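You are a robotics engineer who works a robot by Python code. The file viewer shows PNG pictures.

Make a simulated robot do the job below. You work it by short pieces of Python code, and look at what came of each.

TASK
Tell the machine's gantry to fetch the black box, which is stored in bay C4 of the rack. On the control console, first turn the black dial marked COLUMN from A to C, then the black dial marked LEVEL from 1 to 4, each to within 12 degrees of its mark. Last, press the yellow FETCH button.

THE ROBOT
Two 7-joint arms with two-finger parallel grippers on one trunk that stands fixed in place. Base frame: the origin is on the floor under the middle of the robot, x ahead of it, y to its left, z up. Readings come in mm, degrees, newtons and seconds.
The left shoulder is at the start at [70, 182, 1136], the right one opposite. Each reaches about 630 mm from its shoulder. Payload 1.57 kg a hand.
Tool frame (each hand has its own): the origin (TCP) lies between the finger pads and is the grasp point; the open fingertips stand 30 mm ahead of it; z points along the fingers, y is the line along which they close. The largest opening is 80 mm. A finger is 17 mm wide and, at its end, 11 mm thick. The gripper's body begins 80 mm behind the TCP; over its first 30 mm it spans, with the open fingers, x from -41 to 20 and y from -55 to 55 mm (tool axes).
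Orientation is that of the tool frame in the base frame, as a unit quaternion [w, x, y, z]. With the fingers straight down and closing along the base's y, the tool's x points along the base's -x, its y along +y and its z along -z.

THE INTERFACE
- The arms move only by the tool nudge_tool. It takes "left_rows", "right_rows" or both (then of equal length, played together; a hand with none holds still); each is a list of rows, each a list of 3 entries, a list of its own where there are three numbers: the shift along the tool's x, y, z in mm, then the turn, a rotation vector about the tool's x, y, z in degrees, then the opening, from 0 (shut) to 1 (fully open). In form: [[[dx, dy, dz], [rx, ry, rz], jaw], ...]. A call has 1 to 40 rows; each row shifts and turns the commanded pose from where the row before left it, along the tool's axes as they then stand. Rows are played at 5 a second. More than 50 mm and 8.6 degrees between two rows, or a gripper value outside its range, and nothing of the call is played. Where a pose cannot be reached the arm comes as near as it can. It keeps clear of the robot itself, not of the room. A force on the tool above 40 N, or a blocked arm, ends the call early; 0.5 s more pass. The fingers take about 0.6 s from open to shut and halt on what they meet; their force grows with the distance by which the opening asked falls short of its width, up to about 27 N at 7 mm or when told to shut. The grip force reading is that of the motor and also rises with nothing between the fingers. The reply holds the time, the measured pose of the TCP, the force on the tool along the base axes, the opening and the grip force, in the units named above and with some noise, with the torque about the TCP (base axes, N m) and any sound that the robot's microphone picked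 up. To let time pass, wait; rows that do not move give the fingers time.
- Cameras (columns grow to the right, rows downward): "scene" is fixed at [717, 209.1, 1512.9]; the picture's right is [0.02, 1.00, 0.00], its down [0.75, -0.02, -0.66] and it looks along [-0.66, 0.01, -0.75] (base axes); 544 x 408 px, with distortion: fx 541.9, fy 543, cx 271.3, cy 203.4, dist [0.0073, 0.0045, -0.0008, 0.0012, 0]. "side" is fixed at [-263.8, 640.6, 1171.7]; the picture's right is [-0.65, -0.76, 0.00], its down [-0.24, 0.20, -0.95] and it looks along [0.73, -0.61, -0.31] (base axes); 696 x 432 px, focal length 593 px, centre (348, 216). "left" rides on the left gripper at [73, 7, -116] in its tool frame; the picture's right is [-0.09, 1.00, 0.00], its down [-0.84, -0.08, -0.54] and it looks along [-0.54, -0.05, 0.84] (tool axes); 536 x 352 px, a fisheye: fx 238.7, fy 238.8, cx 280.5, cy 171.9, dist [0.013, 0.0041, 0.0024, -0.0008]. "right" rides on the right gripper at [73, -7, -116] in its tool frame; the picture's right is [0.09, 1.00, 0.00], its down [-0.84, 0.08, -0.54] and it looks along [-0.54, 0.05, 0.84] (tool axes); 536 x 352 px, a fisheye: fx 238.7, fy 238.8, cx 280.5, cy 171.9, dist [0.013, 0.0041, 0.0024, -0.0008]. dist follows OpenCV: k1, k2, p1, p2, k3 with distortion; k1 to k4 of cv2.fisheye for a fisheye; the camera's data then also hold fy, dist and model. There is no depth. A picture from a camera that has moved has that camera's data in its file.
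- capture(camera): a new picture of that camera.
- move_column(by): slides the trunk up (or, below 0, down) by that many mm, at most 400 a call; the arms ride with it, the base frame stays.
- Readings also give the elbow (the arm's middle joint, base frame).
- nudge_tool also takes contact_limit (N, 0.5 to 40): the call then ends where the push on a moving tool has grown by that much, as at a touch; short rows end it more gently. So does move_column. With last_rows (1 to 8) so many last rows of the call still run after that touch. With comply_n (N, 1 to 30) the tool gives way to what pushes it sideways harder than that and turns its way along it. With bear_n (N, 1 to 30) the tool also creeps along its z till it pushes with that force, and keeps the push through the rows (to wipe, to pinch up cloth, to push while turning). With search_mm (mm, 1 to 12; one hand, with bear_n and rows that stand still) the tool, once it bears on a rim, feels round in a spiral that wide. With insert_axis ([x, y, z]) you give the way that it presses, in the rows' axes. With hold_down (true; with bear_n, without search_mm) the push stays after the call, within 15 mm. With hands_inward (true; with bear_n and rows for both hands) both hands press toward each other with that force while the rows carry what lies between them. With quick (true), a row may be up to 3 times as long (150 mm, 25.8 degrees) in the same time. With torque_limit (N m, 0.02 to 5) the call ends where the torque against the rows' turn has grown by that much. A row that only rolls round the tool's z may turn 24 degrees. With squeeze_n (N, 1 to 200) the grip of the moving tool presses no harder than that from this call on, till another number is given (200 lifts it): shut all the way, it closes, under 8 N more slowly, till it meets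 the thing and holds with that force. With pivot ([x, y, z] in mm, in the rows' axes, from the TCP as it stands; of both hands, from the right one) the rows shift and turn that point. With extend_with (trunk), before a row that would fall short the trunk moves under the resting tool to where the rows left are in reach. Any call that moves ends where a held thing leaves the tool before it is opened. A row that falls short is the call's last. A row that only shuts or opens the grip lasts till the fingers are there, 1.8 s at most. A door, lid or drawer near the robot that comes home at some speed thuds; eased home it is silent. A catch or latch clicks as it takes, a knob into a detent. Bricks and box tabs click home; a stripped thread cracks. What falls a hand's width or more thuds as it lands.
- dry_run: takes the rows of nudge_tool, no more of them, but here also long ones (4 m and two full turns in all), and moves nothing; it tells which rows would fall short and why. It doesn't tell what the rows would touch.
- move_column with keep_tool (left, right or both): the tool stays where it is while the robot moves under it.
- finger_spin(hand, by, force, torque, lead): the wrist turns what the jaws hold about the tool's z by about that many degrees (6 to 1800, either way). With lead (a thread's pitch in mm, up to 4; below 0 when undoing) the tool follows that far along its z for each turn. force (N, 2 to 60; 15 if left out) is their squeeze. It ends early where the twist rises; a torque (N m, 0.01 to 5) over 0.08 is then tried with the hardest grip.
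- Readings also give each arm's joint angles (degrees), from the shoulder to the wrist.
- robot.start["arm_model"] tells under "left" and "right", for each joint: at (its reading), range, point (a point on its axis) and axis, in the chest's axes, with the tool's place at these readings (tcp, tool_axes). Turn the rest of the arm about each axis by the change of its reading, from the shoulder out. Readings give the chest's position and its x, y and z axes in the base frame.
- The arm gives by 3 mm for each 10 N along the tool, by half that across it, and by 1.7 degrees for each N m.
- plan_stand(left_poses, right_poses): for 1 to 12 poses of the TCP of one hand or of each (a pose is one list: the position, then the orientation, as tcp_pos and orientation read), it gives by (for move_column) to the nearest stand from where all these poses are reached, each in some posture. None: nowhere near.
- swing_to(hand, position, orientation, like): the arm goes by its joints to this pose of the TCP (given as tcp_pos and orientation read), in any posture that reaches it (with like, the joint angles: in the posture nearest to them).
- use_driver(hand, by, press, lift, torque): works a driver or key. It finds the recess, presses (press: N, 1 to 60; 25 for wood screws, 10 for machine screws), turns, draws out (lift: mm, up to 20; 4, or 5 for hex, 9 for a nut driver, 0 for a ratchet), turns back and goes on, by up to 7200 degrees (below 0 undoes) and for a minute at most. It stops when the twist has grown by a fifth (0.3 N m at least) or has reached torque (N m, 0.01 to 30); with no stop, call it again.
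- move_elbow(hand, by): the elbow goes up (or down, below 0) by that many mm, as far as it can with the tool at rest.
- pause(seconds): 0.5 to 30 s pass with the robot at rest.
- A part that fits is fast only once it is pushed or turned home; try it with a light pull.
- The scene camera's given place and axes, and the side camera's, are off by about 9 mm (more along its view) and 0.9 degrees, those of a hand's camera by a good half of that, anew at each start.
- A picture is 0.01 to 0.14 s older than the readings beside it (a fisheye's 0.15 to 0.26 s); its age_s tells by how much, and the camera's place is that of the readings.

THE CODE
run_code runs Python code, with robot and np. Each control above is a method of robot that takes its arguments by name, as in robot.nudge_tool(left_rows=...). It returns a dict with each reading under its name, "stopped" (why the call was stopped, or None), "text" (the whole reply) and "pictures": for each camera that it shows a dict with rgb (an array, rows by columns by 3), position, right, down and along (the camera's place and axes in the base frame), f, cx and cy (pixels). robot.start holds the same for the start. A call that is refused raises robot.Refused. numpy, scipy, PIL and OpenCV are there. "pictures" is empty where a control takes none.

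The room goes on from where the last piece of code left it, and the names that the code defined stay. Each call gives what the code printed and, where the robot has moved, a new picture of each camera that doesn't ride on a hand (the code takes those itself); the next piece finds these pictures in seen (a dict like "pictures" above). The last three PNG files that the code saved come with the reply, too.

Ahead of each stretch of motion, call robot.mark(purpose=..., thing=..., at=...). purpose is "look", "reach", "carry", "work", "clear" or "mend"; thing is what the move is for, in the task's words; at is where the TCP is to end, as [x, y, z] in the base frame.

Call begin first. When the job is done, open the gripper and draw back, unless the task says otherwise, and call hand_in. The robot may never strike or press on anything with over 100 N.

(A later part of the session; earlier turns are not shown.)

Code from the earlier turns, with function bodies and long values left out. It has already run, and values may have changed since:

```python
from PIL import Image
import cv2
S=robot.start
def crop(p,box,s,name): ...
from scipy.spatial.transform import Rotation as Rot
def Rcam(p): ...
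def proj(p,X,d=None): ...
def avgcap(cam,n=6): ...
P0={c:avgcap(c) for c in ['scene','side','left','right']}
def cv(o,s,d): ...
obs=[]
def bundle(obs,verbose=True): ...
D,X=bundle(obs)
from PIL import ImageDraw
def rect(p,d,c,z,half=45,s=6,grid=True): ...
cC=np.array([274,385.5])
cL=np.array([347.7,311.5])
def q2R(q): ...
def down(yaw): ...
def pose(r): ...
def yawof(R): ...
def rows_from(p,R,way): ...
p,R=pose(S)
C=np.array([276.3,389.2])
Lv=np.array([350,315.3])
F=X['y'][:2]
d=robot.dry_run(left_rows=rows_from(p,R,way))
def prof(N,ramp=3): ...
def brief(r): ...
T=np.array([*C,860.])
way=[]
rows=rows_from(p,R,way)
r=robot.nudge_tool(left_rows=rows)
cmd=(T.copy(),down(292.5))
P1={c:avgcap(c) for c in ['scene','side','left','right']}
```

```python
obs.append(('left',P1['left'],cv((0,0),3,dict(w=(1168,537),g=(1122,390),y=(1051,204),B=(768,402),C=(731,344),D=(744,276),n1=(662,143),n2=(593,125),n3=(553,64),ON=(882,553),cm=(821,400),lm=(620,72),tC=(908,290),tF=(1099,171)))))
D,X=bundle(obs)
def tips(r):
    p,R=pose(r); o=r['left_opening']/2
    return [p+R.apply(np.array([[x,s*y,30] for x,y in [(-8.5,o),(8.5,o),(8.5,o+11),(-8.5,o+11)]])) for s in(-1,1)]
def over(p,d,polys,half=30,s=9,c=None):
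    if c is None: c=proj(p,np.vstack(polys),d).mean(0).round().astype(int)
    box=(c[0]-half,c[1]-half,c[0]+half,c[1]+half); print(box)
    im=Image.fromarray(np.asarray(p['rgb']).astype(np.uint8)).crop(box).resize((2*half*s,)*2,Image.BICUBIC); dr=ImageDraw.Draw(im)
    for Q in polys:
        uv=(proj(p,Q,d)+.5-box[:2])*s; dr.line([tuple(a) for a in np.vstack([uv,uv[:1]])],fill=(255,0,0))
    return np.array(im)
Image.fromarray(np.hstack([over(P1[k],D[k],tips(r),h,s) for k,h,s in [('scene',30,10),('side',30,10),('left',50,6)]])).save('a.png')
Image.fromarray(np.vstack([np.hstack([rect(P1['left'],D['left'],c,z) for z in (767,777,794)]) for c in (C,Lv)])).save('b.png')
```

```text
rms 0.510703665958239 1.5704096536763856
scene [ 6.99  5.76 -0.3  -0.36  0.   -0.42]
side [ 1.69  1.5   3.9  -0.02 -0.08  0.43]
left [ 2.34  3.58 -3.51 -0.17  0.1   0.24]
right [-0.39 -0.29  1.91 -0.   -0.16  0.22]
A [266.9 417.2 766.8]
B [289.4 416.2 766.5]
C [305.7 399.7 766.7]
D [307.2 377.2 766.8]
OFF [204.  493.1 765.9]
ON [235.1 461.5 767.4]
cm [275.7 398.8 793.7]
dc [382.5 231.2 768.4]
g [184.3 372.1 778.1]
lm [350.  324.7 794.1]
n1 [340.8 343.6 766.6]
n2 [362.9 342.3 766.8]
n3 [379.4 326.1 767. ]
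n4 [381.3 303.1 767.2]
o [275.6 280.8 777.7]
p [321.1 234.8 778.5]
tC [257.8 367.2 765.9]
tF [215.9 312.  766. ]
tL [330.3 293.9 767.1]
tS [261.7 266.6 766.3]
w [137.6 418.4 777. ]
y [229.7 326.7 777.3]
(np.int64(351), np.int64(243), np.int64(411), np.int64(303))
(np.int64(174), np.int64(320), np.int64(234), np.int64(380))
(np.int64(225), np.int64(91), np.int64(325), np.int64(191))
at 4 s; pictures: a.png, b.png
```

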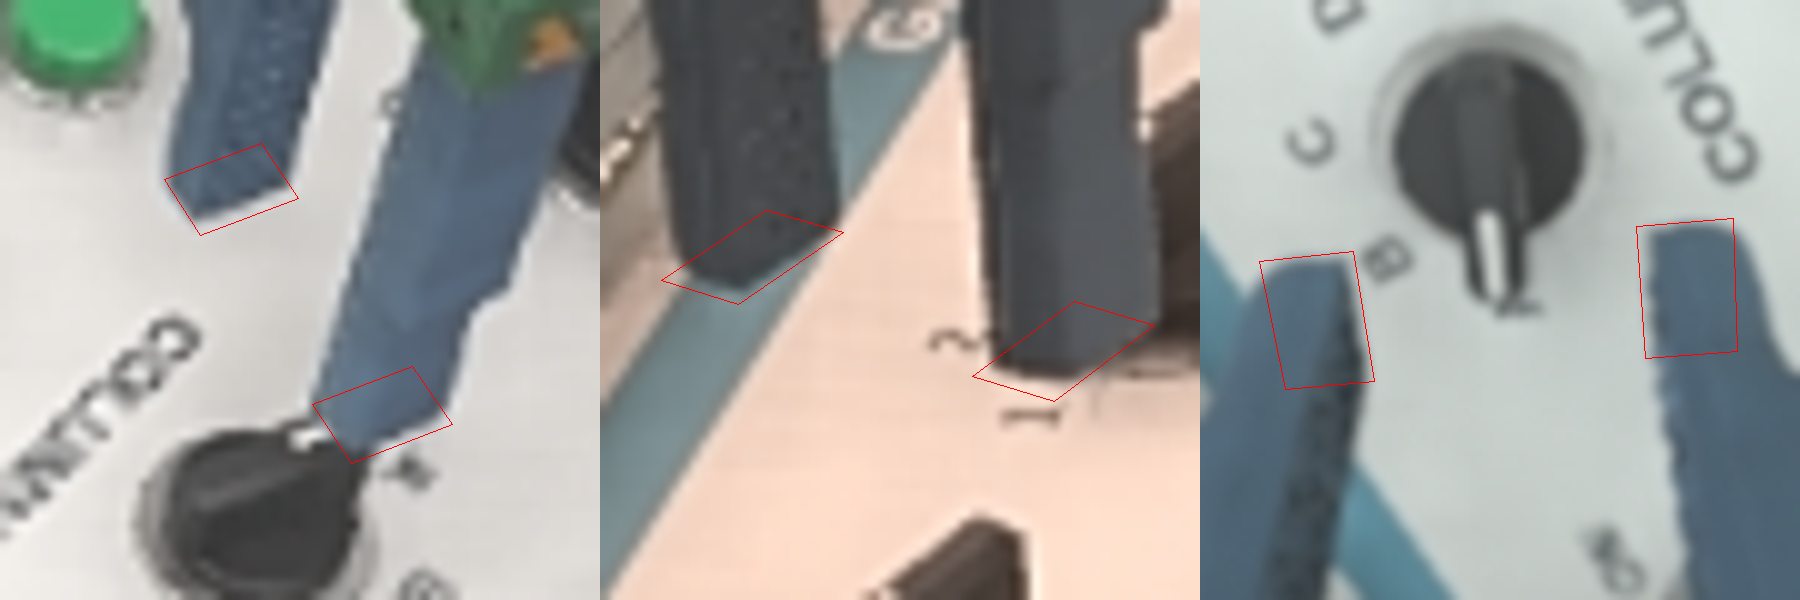

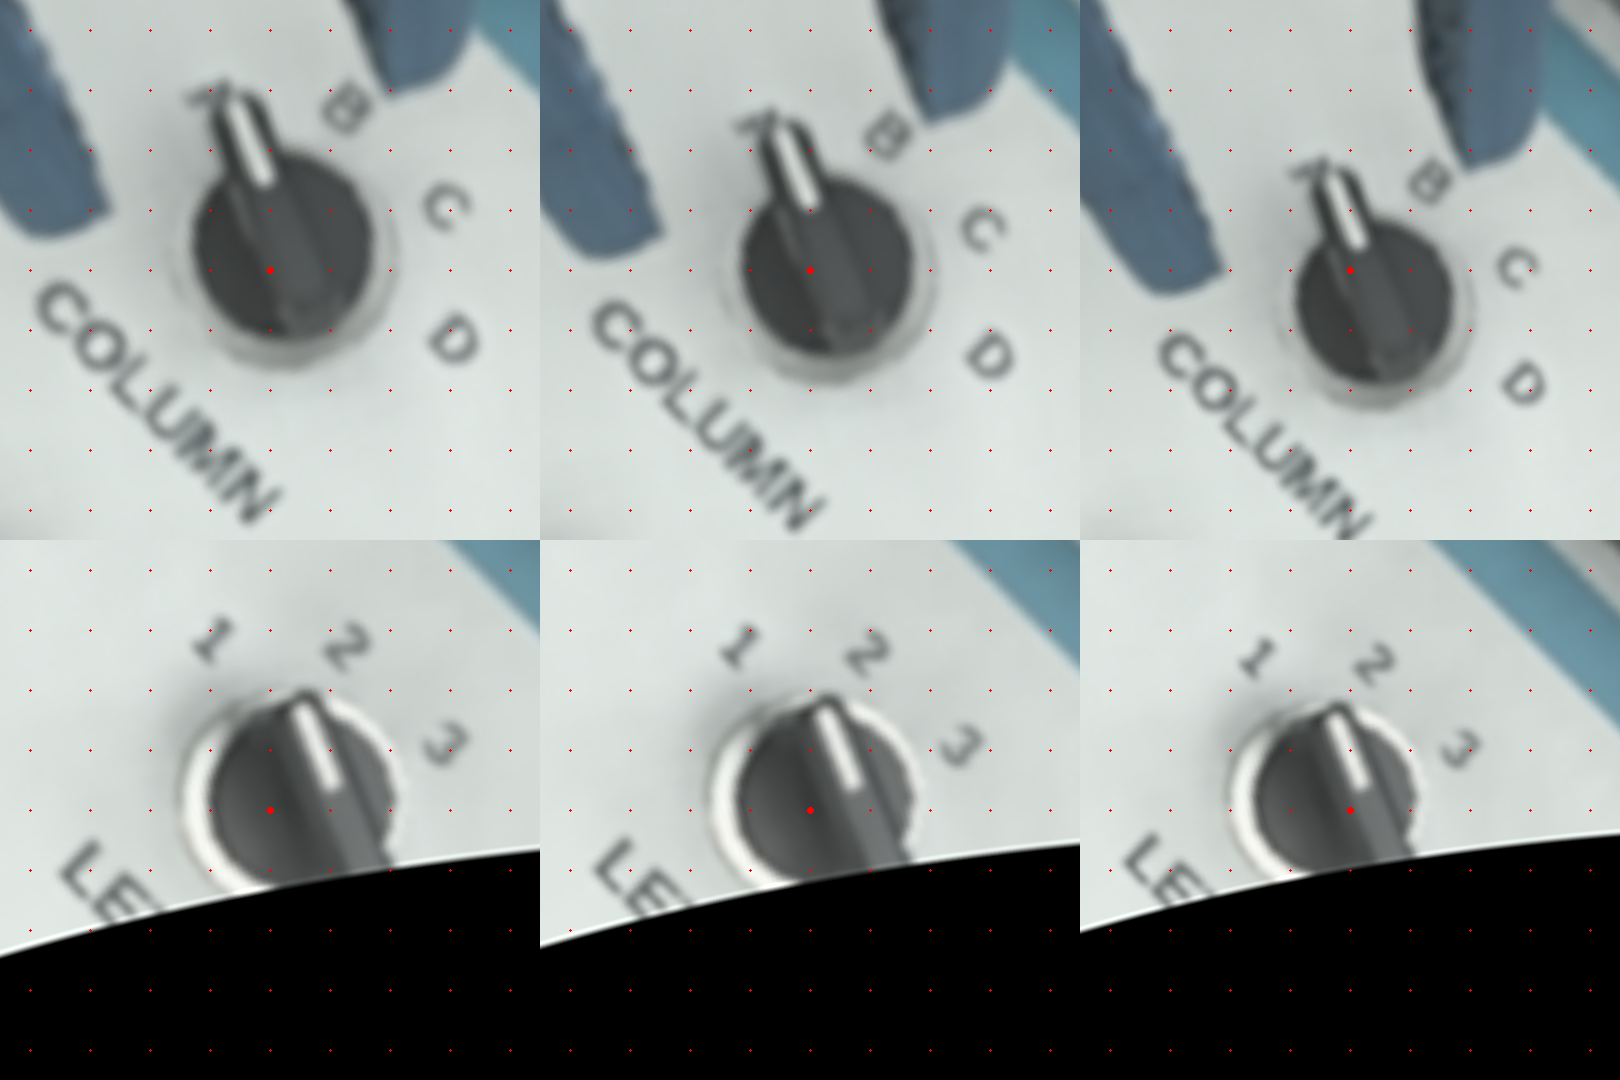

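```python
C=np.array([279.0,391.2]); Lv=np.array([353.2,317.3]); F=X['y'][:2].copy()
T=np.array([*C,811.]); p,R=cmd
way=[(np.r_[p[:2]+(T-p)[:2]*min(1,2*s),p[2]+(T-p)[2]*s],R,.4) for s in prof(6,1)]
robot.mark(purpose='reach',thing='black dial marked COLUMN',at=T.tolist())
r=robot.nudge_tool(left_rows=rows_from(p,R,way),contact_limit=5); brief(r)
cmd=(T.copy(),R)
P2={c:avgcap(c) for c in ['scene','side','left']}
a=np.hstack([over(P2[k],D[k],tips(r),h,s) for k,h,s in [('scene',30,10),('side',50,6),('left',50,6)]])
if r['stopped'] is None:
    r=robot.nudge_tool(left_rows=[[[0,0,0],[0,0,0],0]],squeeze_n=20); brief(r)
    P3={c:avgcap(c) for c in ['scene','side','left']}
    a=np.vstack([a,np.hstack([over(P3[k],D[k],tips(r),h,s) for k,h,s in [('scene',30,10),('side',50,6),('left',50,6)]])])
Image.fromarray(a).save('a.png')
```

```text
stopped None
time_s: 6.9
left_tcp_pos: [277.8, 390.8, 810.6]
left_orientation: [0.0, 0.831, -0.556, 0.003]
left_ft_force: [0.2, 0.3, 0.0]
left_ft_torque: [0.04, -0.02, -0.01]
left_opening: 32.4
left_finger_force: 0.1
left_joint angles: [-7.1, 81.5, -14.4, 96.7, 78.3, -69.5, 121.8]
left_elbow: [87.8, 394.3, 1096.4]
left joints allow a turn about the tool's z of: [290.0, -80.0]
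trunk travel left (down, up): [-774.0, 166.0]
chest position: [1.8, 2.5, 1134.8]
chest axes: [[1.0, 0.0, -0.002], [0.0, 1.0, -0.0022], [0.002, 0.0022, 1.0]]
yaw 292.4 z [ 0.005  -0.0033 -1.    ]
(np.int64(347), np.int64(261), np.int64(407), np.int64(321))
(np.int64(156), np.int64(339), np.int64(256), np.int64(439))
(np.int64(228), np.int64(91), np.int64(328), np.int64(191))
stopped None
time_s: 8.1
left_tcp_pos: [280.3, 390.8, 809.8]
left_orientation: [0.0, 0.831, -0.557, 0.0]
left_ft_force: [2.1, 0.4, -0.8]
left_mean force: [0.53, 0.48, 0.07]
left_ft_torque: [0.09, -0.03, -0.06]
left_opening: 8.7
left_finger_force: 18.6
left_joint angles: [-5.9, 80.6, -14.7, 96.3, 77.5, -70.7, 121.7]
left_elbow: [86.4, 396.7, 1090.3]
left joints allow a turn about the tool's z of: [290.0, -80.0]
trunk travel left (down, up): [-774.0, 166.0]
chest position: [3.6, 2.4, 1135.8]
chest axes: [[1.0, -0.0001, -0.0027], [0.0001, 1.0, -0.0022], [0.0027, 0.0022, 1.0]]
yaw 292.3 z [ 0. -0. -1.]
(np.int64(347), np.int64(263), np.int64(407), np.int64(323))
(np.int64(155), np.int64(339), np.int64(255), np.int64(439))
(np.int64(226), np.int64(89), np.int64(326), np.int64(189))
at 8 s; pictures: scene, side, a.png
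```

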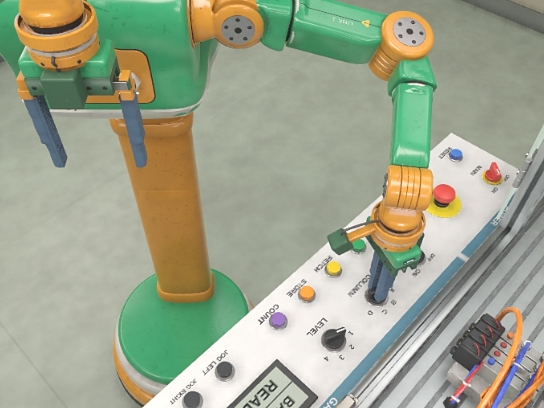

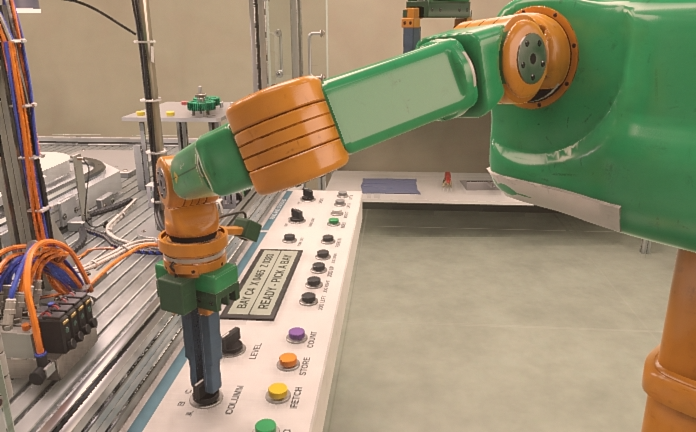

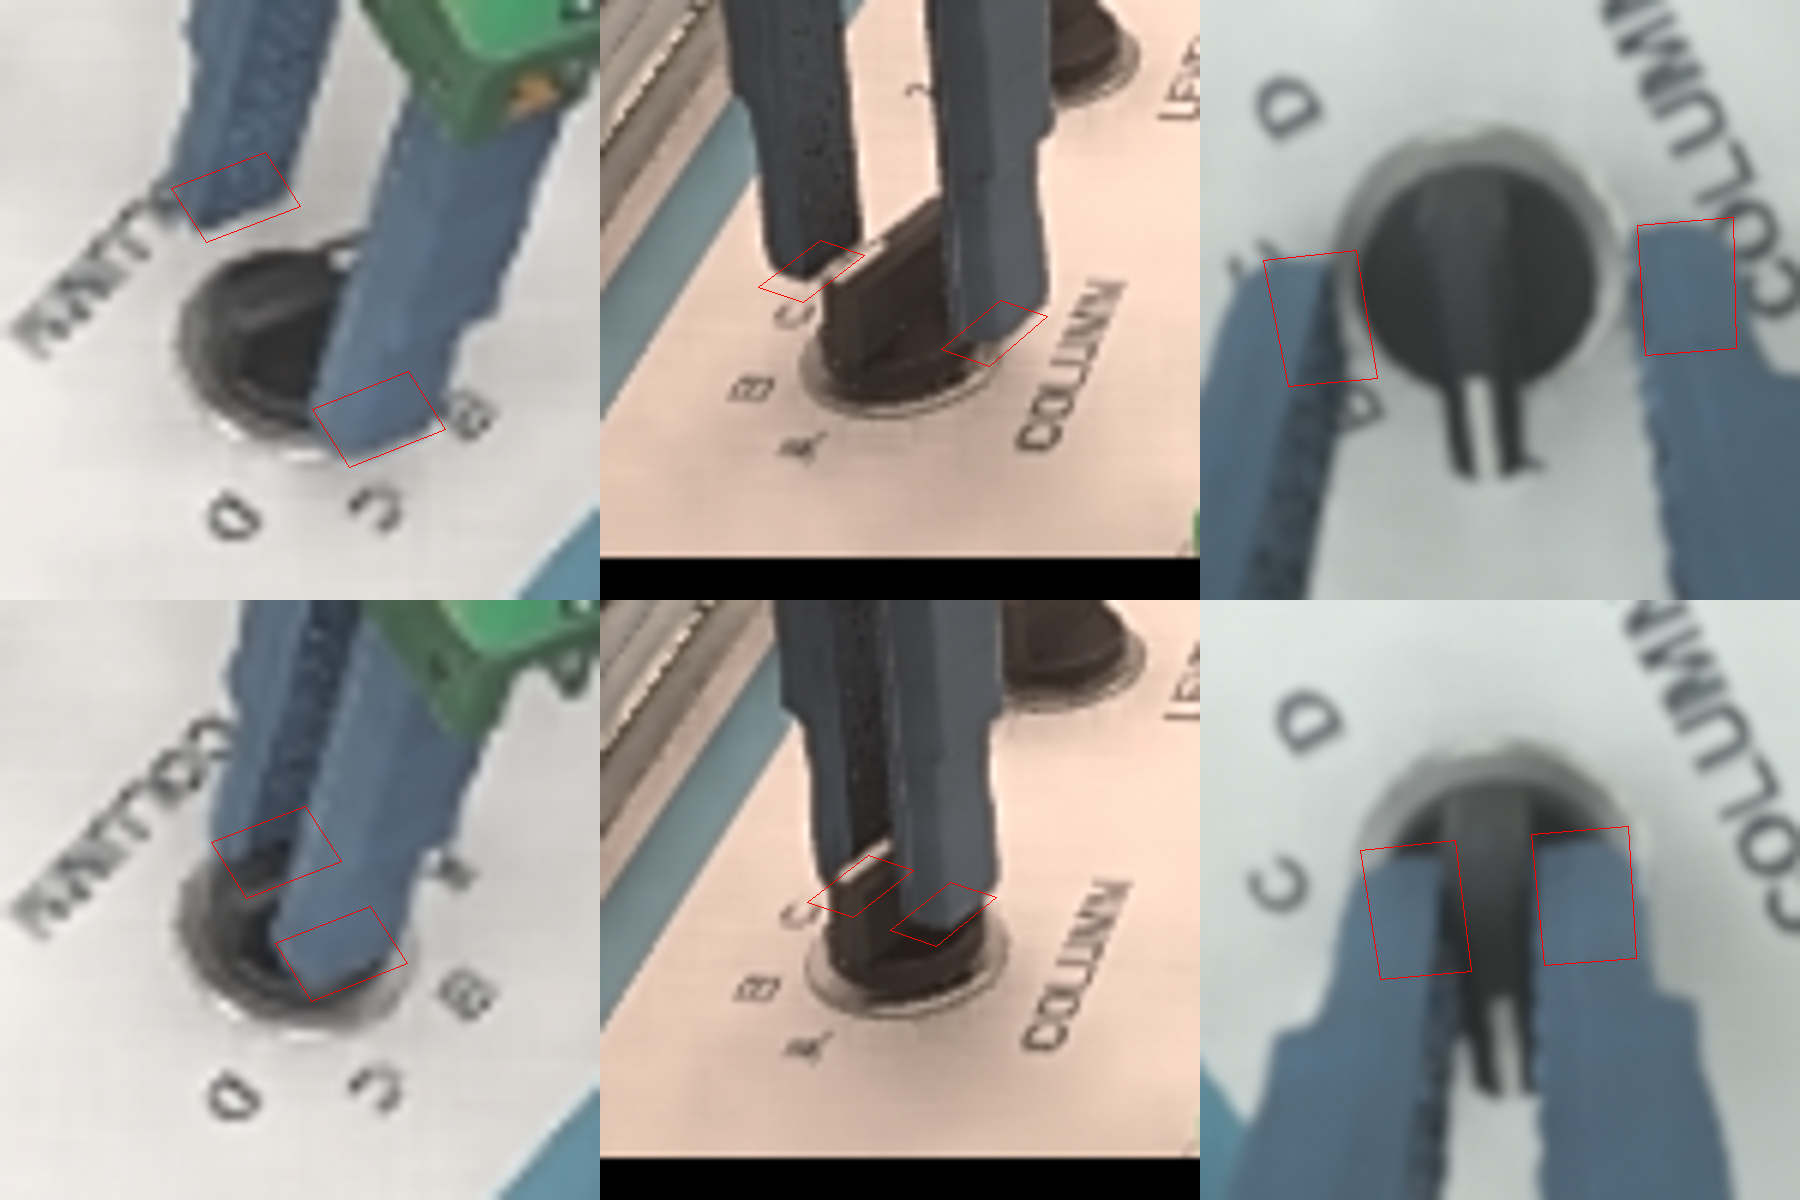

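```python
robot.mark(purpose='work',thing='black dial marked COLUMN',at=[*C,811.])
st=np.diff(np.r_[0,prof(10,2)])*90
r=robot.nudge_tool(left_rows=[[[0,0,0],[0,0,float(a)],0] for a in st],torque_limit=0.8); brief(r)
P4={c:avgcap(c) for c in ['scene','side','left']}
crop(P4['left'],(0,0,536,352),3,'a.png')
Image.fromarray(np.vstack([np.hstack([rect(P4[k],D[k],C,z) for k in ('scene','side','left')]) for z in (767,794)])).save('b.png')
```

```text
stopped None
time_s: 10.4
left_tcp_pos: [276.6, 392.4, 810.1]
left_orientation: [0.0, -0.195, 0.981, 0.0]
left_ft_force: [-0.5, 2.8, -0.4]
left_ft_torque: [0.02, -0.03, 0.03]
left_opening: 8.7
left_finger_force: 19.0
left_joint angles: [-3.8, 82.6, -18.7, 96.6, 79.1, -68.6, 32.1]
left_elbow: [87.7, 396.4, 1100.3]
left joints allow a turn about the tool's z of: [200.0, -170.0]
trunk travel left (down, up): [-774.0, 166.0]
chest position: [3.0, 3.5, 1135.8]
chest axes: [[1.0, 0.0003, -0.0017], [-0.0003, 1.0, -0.0032], [0.0017, 0.0032, 1.0]]
heard: click, click
yaw 202.5 z [ 0.  0. -1.]
at 10 s; pictures: scene, side, a.png, b.png
```

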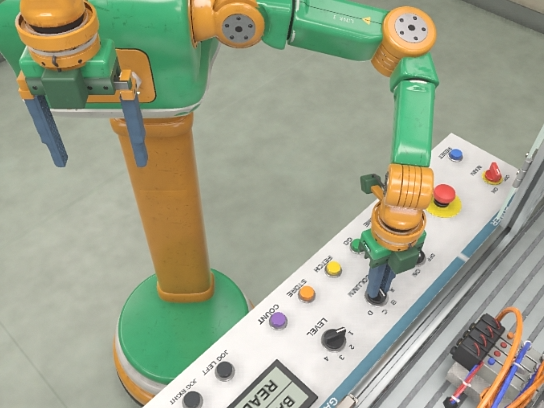

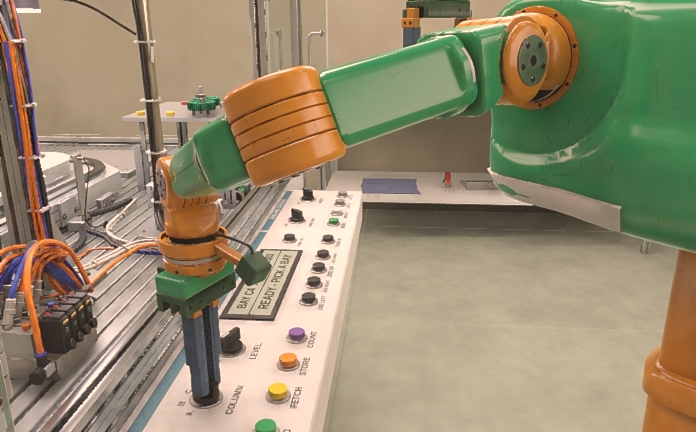

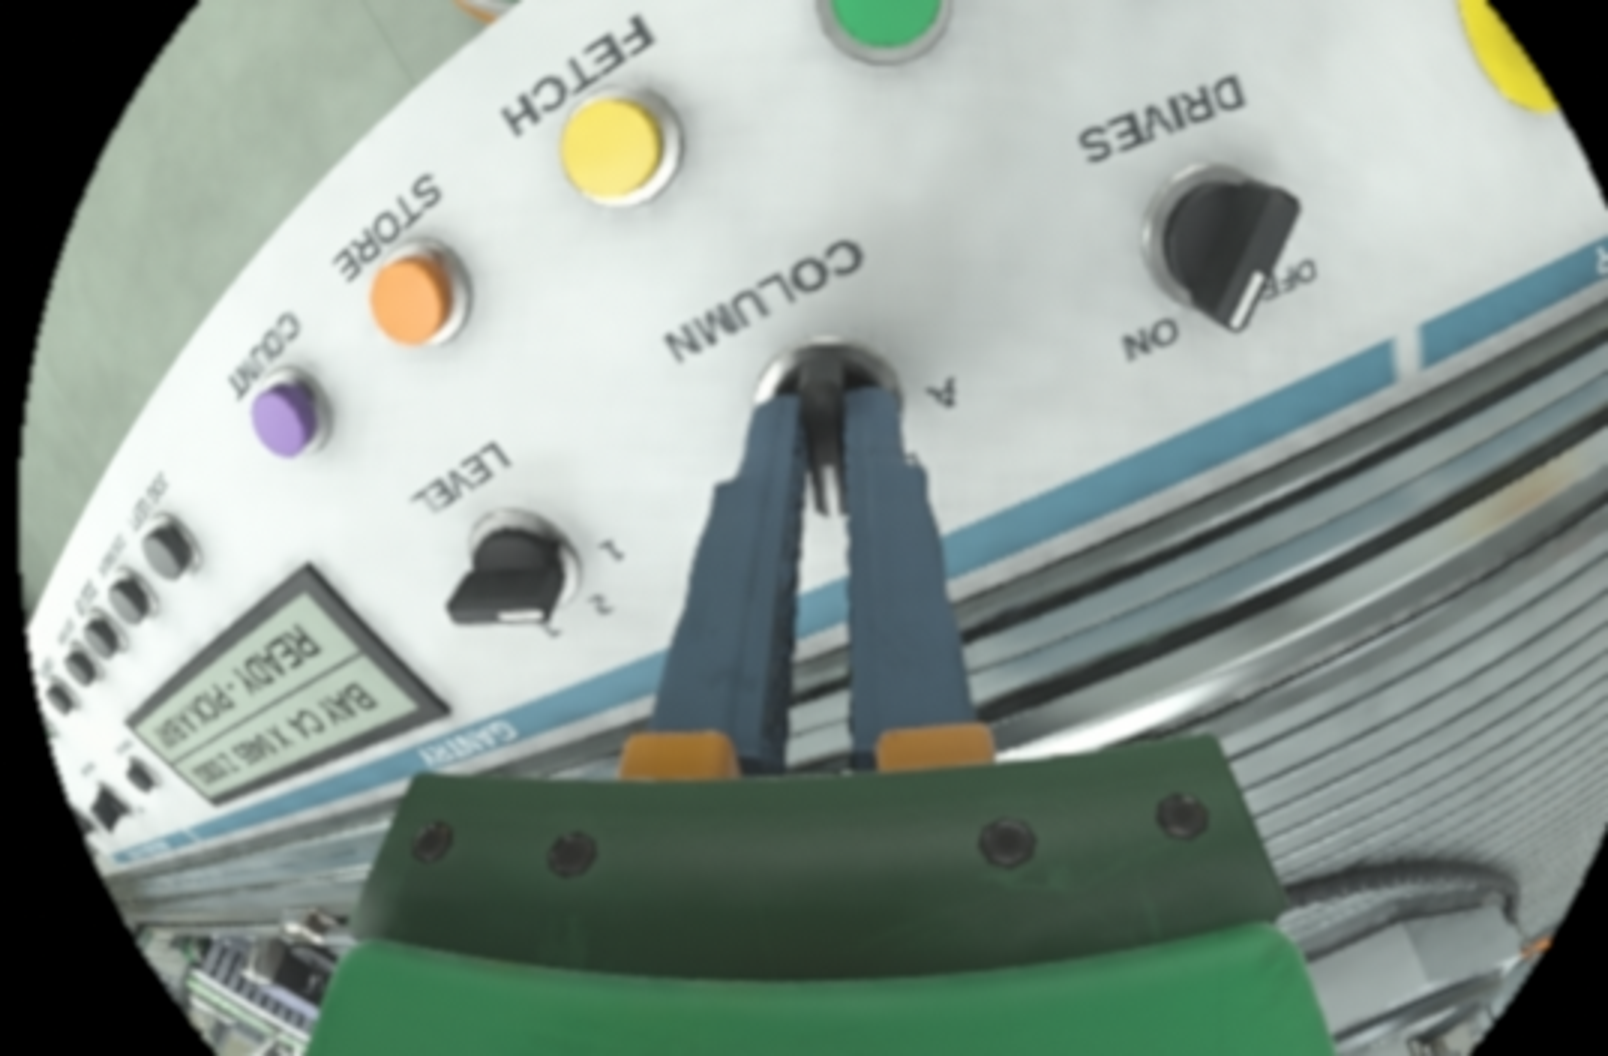

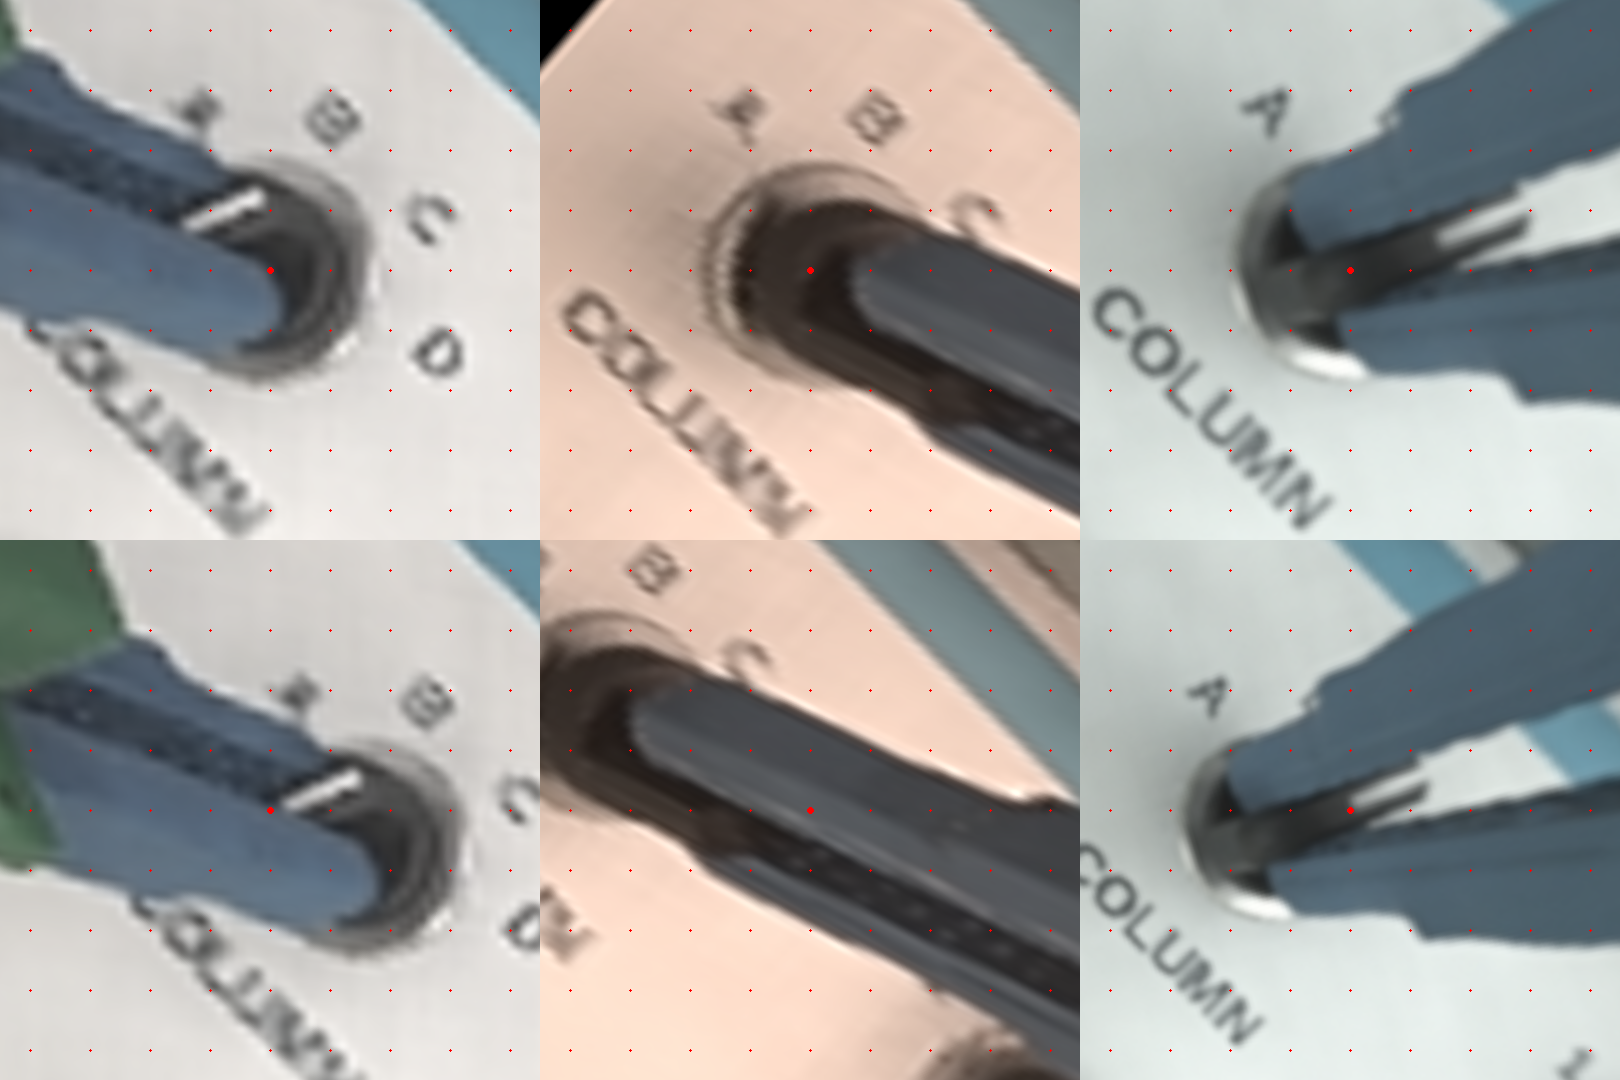

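```python
obs.append(('left',P4['left'],cv((0,0),3,dict(y=(610,147),o=(406,302),p=(277,423),A=(943,393),n1=(612,550),n2=(600,604),dc=(309,562),ON=(1150,339),lm=(524,615),tC=(765,302),tL=(462,480),tF=(577,76),tS=(388,228)))))
D,X=bundle(obs)
Lv=np.array([353.0,318.6])
p,R=np.array([*C,811.]),down(202.5)
robot.mark(purpose='clear',thing='black dial marked COLUMN',at=[*C,832.])
way=[(p,R,.4),([*C,819],R,.4),([*C,832],R,.4)]
r=robot.nudge_tool(left_rows=rows_from(p,R,way)); brief(r)
if r['stopped'] is None:
    p=np.array([*C,832.]); T=np.array([*Lv,836.])
    way=[(p+(T-p)*s+[0,0,14*np.sin(np.pi*s)**.7],down(202.5+90*s),.4) for s in np.clip(prof(12,1),0,1)]
    robot.mark(purpose='reach',thing='black dial marked LEVEL',at=T.tolist())
    r=robot.nudge_tool(left_rows=rows_from(p,R,way)); brief(r)
    cmd=(T,down(292.5))
P5={c:avgcap(c) for c in ['scene','side','left']}
crop(P5['left'],(0,0,536,352),3,'a.png')
Image.fromarray(np.vstack([np.hstack([rect(P5[k],D[k],c,z) for k,z in (('scene',794),('left',767),('left',794))]) for c in (C,Lv)])).save('b.png')
```

```text
rms 0.7114877651008616 2.8619656875929422
scene [ 8.04  8.83 -2.95 -0.23 -0.07 -0.62]
side [ 4.5   1.03  1.62 -0.25 -0.26  0.65]
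left [ 1.5   5.03 -1.92  0.11  0.39  0.03]
right [-1.1  -1.26  1.68 -0.01 -0.15  0.26]
A [266.9 418.4 764.3]
B [289.  417.7 764.2]
C [305.4 401.3 764.3]
D [307.  378.8 764.2]
OFF [202.7 494.7 763.3]
ON [234.7 462.9 765.9]
cm [275.2 400.2 791.6]
dc [382.7 232.  765. ]
g [183.3 373.1 775.7]
lm [350.3 326.1 791. ]
n1 [340.9 344.8 764. ]
n2 [363.2 343.6 764.1]
n3 [379.9 327.6 764.2]
n4 [381.6 304.5 764. ]
o [275.3 281.6 774.7]
p [320.9 235.4 775.3]
tC [257.4 368.8 763.4]
tF [215.4 312.8 763.2]
tL [330.5 295.2 764.1]
tS [261.1 267.4 763.1]
w [136.7 419.  775.3]
y [229.1 327.8 774.5]
stopped None
time_s: 11.7
left_tcp_pos: [278.5, 389.4, 832.3]
left_orientation: [0.0, -0.195, 0.981, 0.0]
left_ft_force: [0.3, 0.2, -0.3]
left_ft_torque: [-0.01, 0.01, -0.03]
left_opening: 31.6
left_finger_force: 0.1
left_joint angles: [-5.4, 88.8, -17.6, 99.4, 84.6, -67.5, 33.1]
left_elbow: [90.2, 399.6, 1121.3]
left joints allow a turn about the tool's z of: [200.0, -140.0]
trunk travel left (down, up): [-774.0, 166.0]
chest position: [2.5, 2.5, 1136.2]
chest axes: [[1.0, 0.0, -0.0019], [0.0, 1.0, -0.0019], [0.0019, 0.0019, 1.0]]
yaw 202.5 z [ 0.  0. -1.]
stopped None
time_s: 14.6
left_tcp_pos: [352.7, 318.5, 835.4]
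left_orientation: [0.0, 0.833, -0.554, 0.001]
left_ft_force: [0.9, -0.4, -0.7]
left_ft_torque: [-0.02, -0.02, -0.01]
left_opening: 31.6
left_finger_force: 0.0
left_joint angles: [26.8, 52.9, -21.6, 92.8, 57.1, -100.4, 128.1]
left_elbow: [149.6, 349.2, 1020.4]
left joints allow a turn about the tool's z of: [300.0, -60.0]
trunk travel left (down, up): [-774.0, 166.0]
chest position: [2.6, 1.9, 1135.1]
chest axes: [[1.0, 0.0, -0.0024], [0.0, 1.0, -0.0018], [0.0024, 0.0018, 1.0]]
yaw 292.7 z [ 0.0017 -0.0011 -1.    ]
at 15 s; pictures: scene, side, a.png, b.png
```

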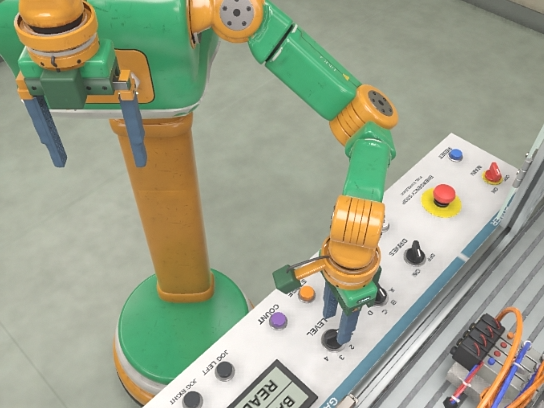

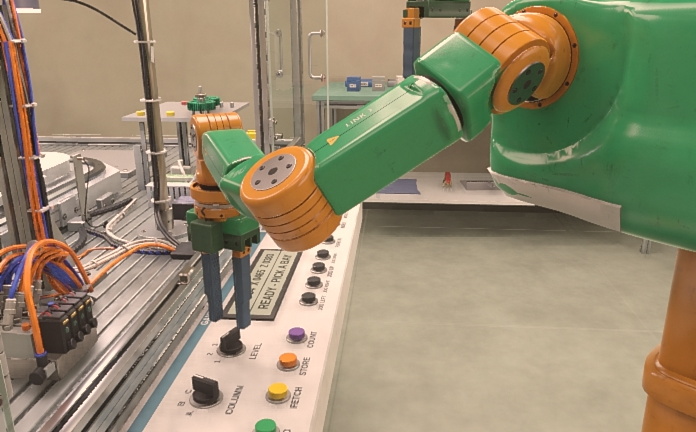

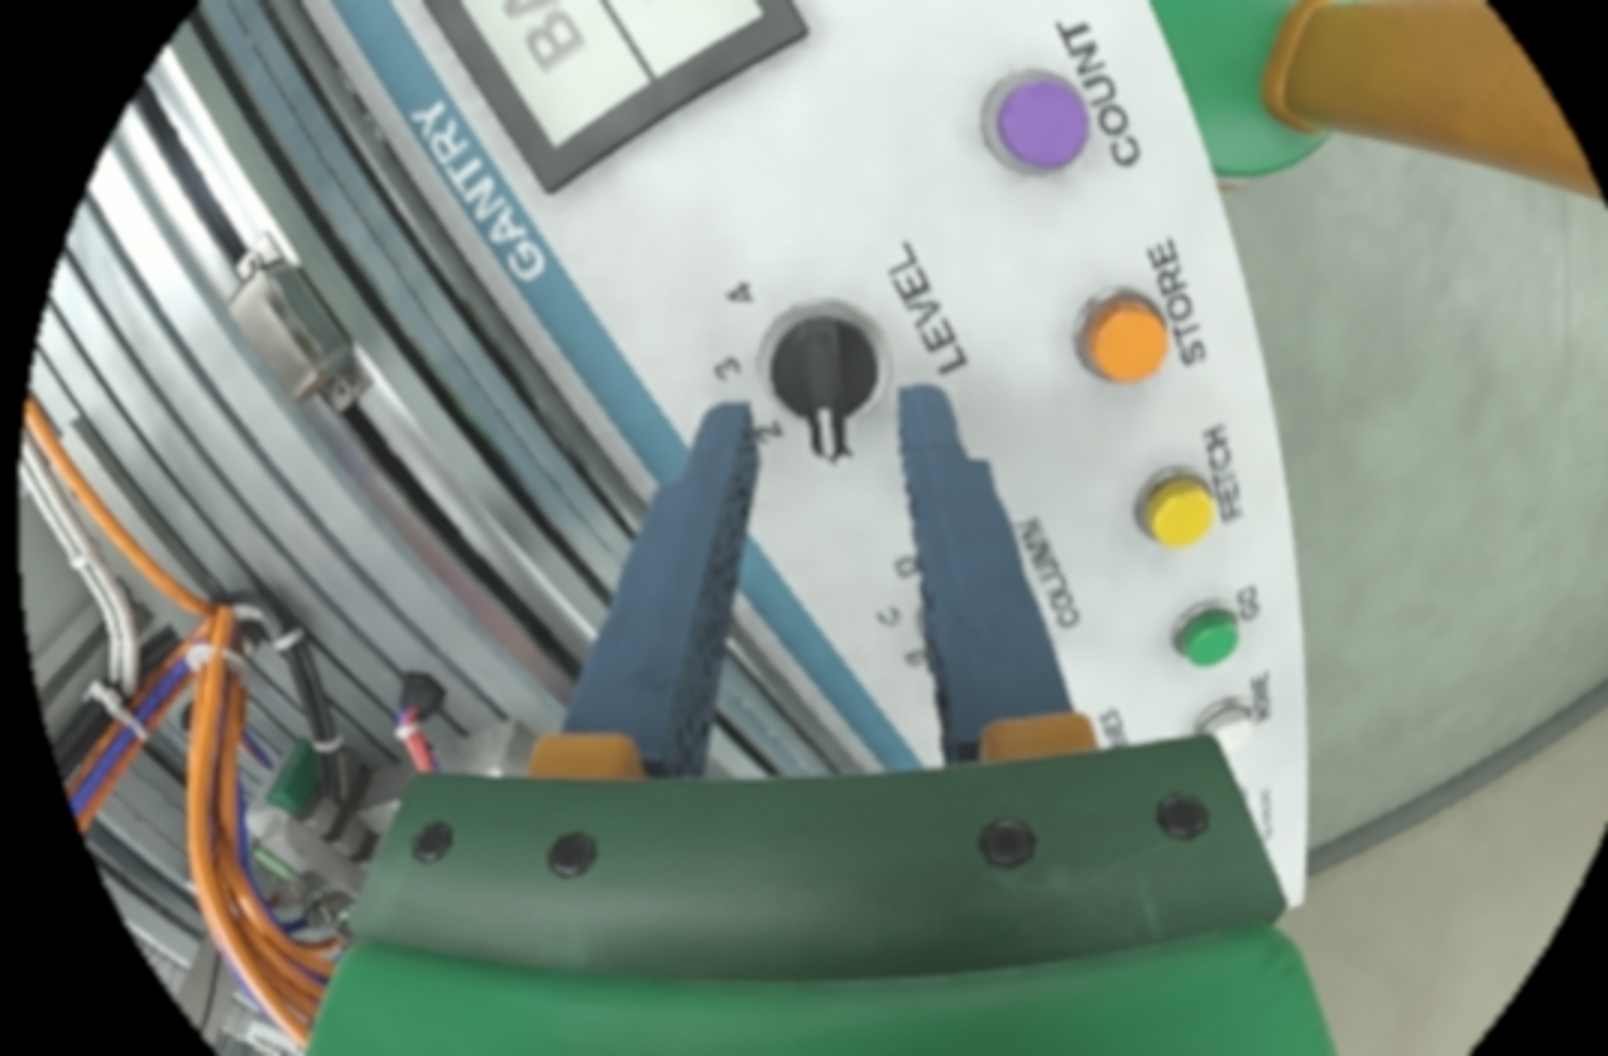

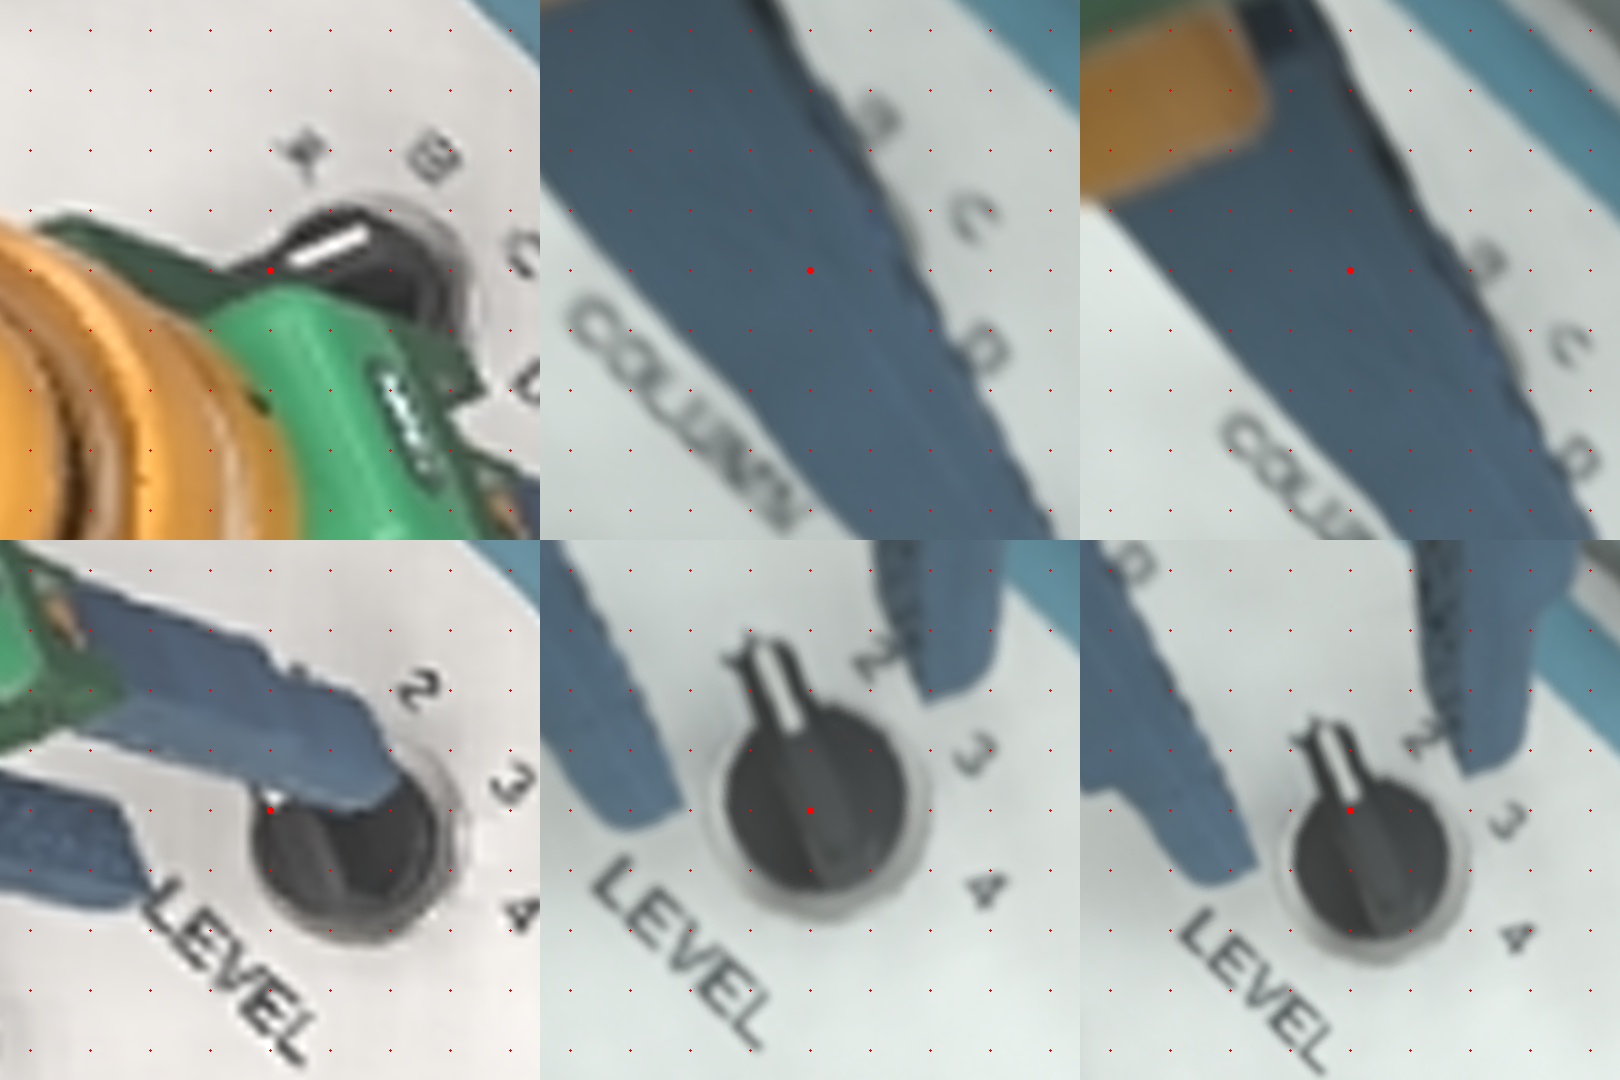

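```python
p,R=cmd; Lv=np.array([353.5,318.9]); T=np.array([*Lv,810.5])
way=[(p+(T-p)*s,R,.4) for s in prof(4,1)]
robot.mark(purpose='reach',thing='black dial marked LEVEL',at=T.tolist())
r=robot.nudge_tool(left_rows=rows_from(p,R,way),contact_limit=5); brief(r)
cmd=(T.copy(),R)
if r['stopped'] is None:
    r=robot.nudge_tool(left_rows=[[[0,0,0],[0,0,0],0]],squeeze_n=20); brief(r)
P6={c:avgcap(c) for c in ['scene','side','left']}
Image.fromarray(np.hstack([over(P6[k],D[k],tips(r),h,s) for k,h,s in [('scene',30,10),('side',50,6),('left',50,6)]])).save('a.png')
```

```text
stopped None
time_s: 16.0
left_tcp_pos: [353.4, 318.1, 809.7]
left_orientation: [-0.002, 0.832, -0.555, 0.001]
left_ft_force: [0.1, 0.3, 0.5]
left_ft_torque: [-0.01, -0.01, -0.02]
left_opening: 31.6
left_finger_force: 0.1
left_joint angles: [24.7, 51.1, -22.9, 89.3, 54.7, -95.7, 126.2]
left_elbow: [147.2, 346.9, 1013.6]
left joints allow a turn about the tool's z of: [300.0, -120.0]
trunk travel left (down, up): [-774.0, 166.0]
chest position: [2.6, 1.9, 1135.1]
chest axes: [[1.0, 0.0, -0.0024], [0.0, 1.0, -0.0018], [0.0024, 0.0018, 1.0]]
yaw 292.6 z [ 0.0039  0.0022 -1.    ]
stopped None
time_s: 17.6
left_tcp_pos: [353.1, 318.7, 809.2]
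left_orientation: [0.0, 0.831, -0.556, 0.002]
left_ft_force: [2.7, 1.2, 1.1]
left_mean force: [1.03, 0.53, 0.57]
left_ft_torque: [0.03, 0.04, 0.01]
left_opening: 8.8
left_finger_force: 16.1
left_joint angles: [24.7, 51.1, -22.7, 89.3, 54.9, -95.6, 126.0]
left_elbow: [150.4, 346.4, 1016.9]
left joints allow a turn about the tool's z of: [300.0, -120.0]
trunk travel left (down, up): [-774.0, 166.0]
chest position: [4.6, 2.7, 1135.5]
chest axes: [[1.0, -0.0001, -0.003], [0.0001, 1.0, -0.0018], [0.003, 0.0018, 1.0]]
yaw 292.4 z [ 0.0033 -0.0022 -1.    ]
(np.int64(305), np.int64(306), np.int64(365), np.int64(366))
(np.int64(180), np.int64(290), np.int64(280), np.int64(390))
(np.int64(226), np.int64(90), np.int64(326), np.int64(190))
at 18 s; pictures: scene, side, a.png
```

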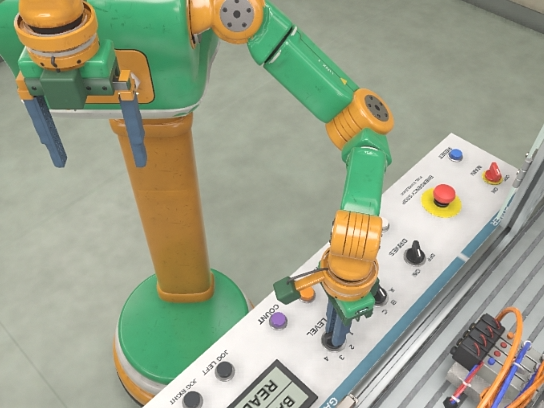

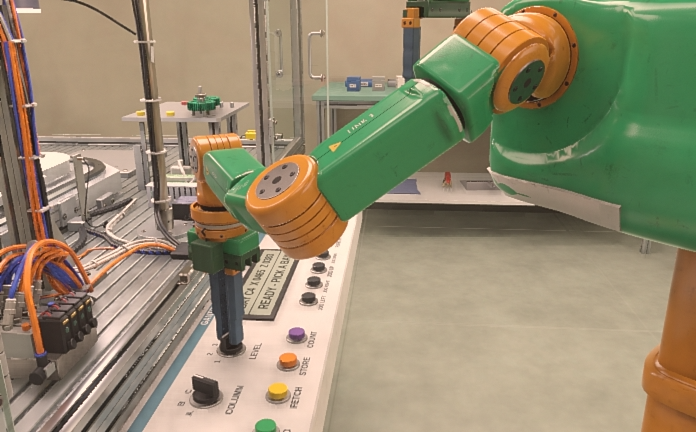

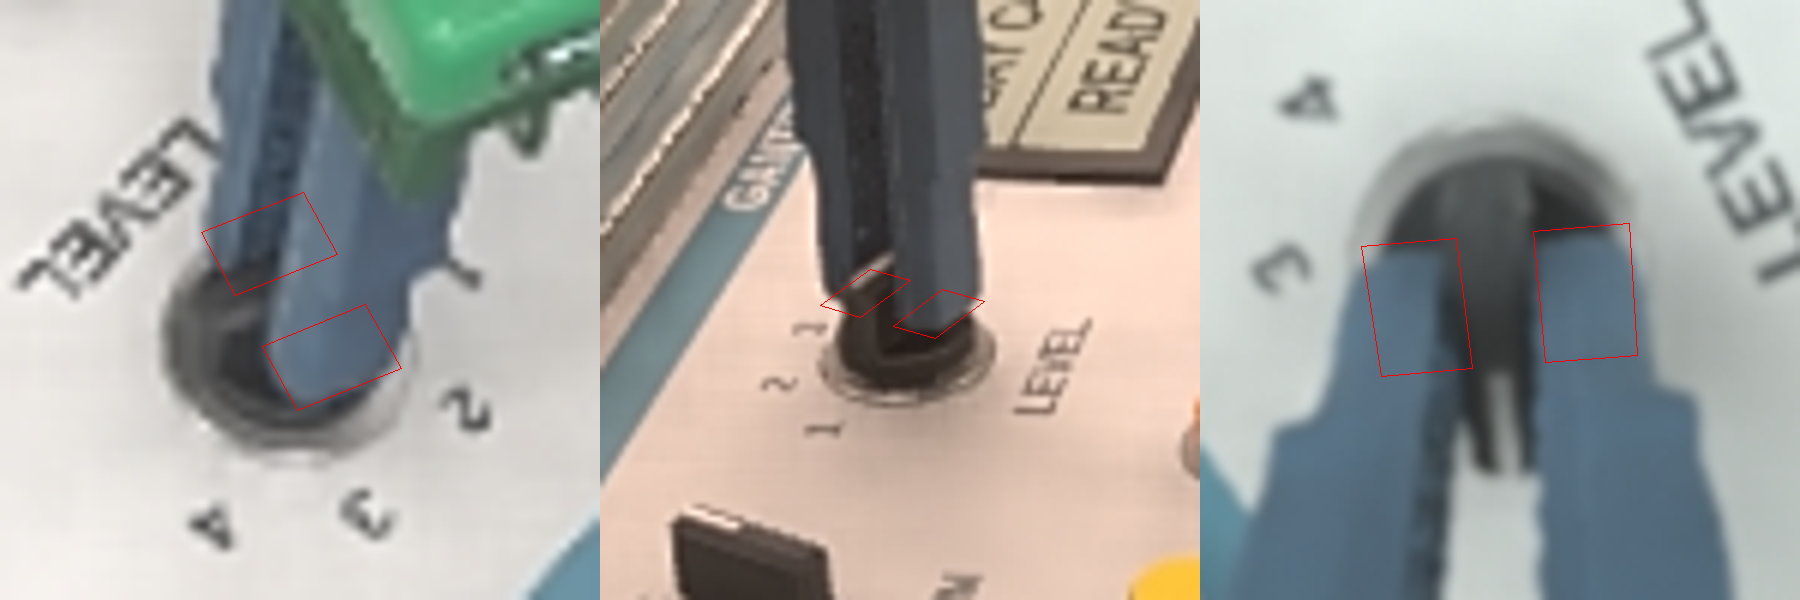

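```python
st=np.diff(np.r_[0,prof(14,3)])*134.7
rows=[[[0,0,0],[0,0,float(a)],0] for a in st]
t=robot.dry_run(left_rows=rows)['text']; print(t)
if t.startswith('every'):
    robot.mark(purpose='work',thing='black dial marked LEVEL',at=T.tolist())
    r=robot.nudge_tool(left_rows=rows,torque_limit=0.8); brief(r)
    cmd=(T.copy(),down(292.5-134.7))
P7={c:avgcap(c) for c in ['scene','side','left']}
crop(P7['left'],(0,0,536,352),3,'a.png')
Image.fromarray(np.vstack([np.hstack([rect(P7[k],D[k],c,z) for k,z in (('scene',792),('left',764.5),('left',792))]) for c in (C,Lv)])).save('b.png')
```

```text
every row is in reach
stopped None
time_s: 20.8
left_tcp_pos: [353.6, 318.3, 809.2]
left_orientation: [0.001, 0.193, 0.981, -0.001]
left_ft_force: [1.7, -2.1, -3.8]
left_ft_torque: [0.06, -0.08, -0.01]
left_opening: 8.8
left_finger_force: 16.7
left_joint angles: [33.1, 59.0, -39.6, 89.2, 64.5, -87.2, -3.8]
left_elbow: [153.6, 359.1, 1039.2]
left joints allow a turn about the tool's z of: [170.0, -210.0]
trunk travel left (down, up): [-774.0, 166.0]
chest position: [4.5, 2.5, 1134.4]
chest axes: [[1.0, 0.0, -0.0037], [0.0, 1.0, -0.0015], [0.0037, 0.0015, 1.0]]
heard: click, click, click
yaw 157.7 z [ 0.0016 -0.0023 -1.    ]
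at 21 s; pictures: scene, side, a.png, b.png
```

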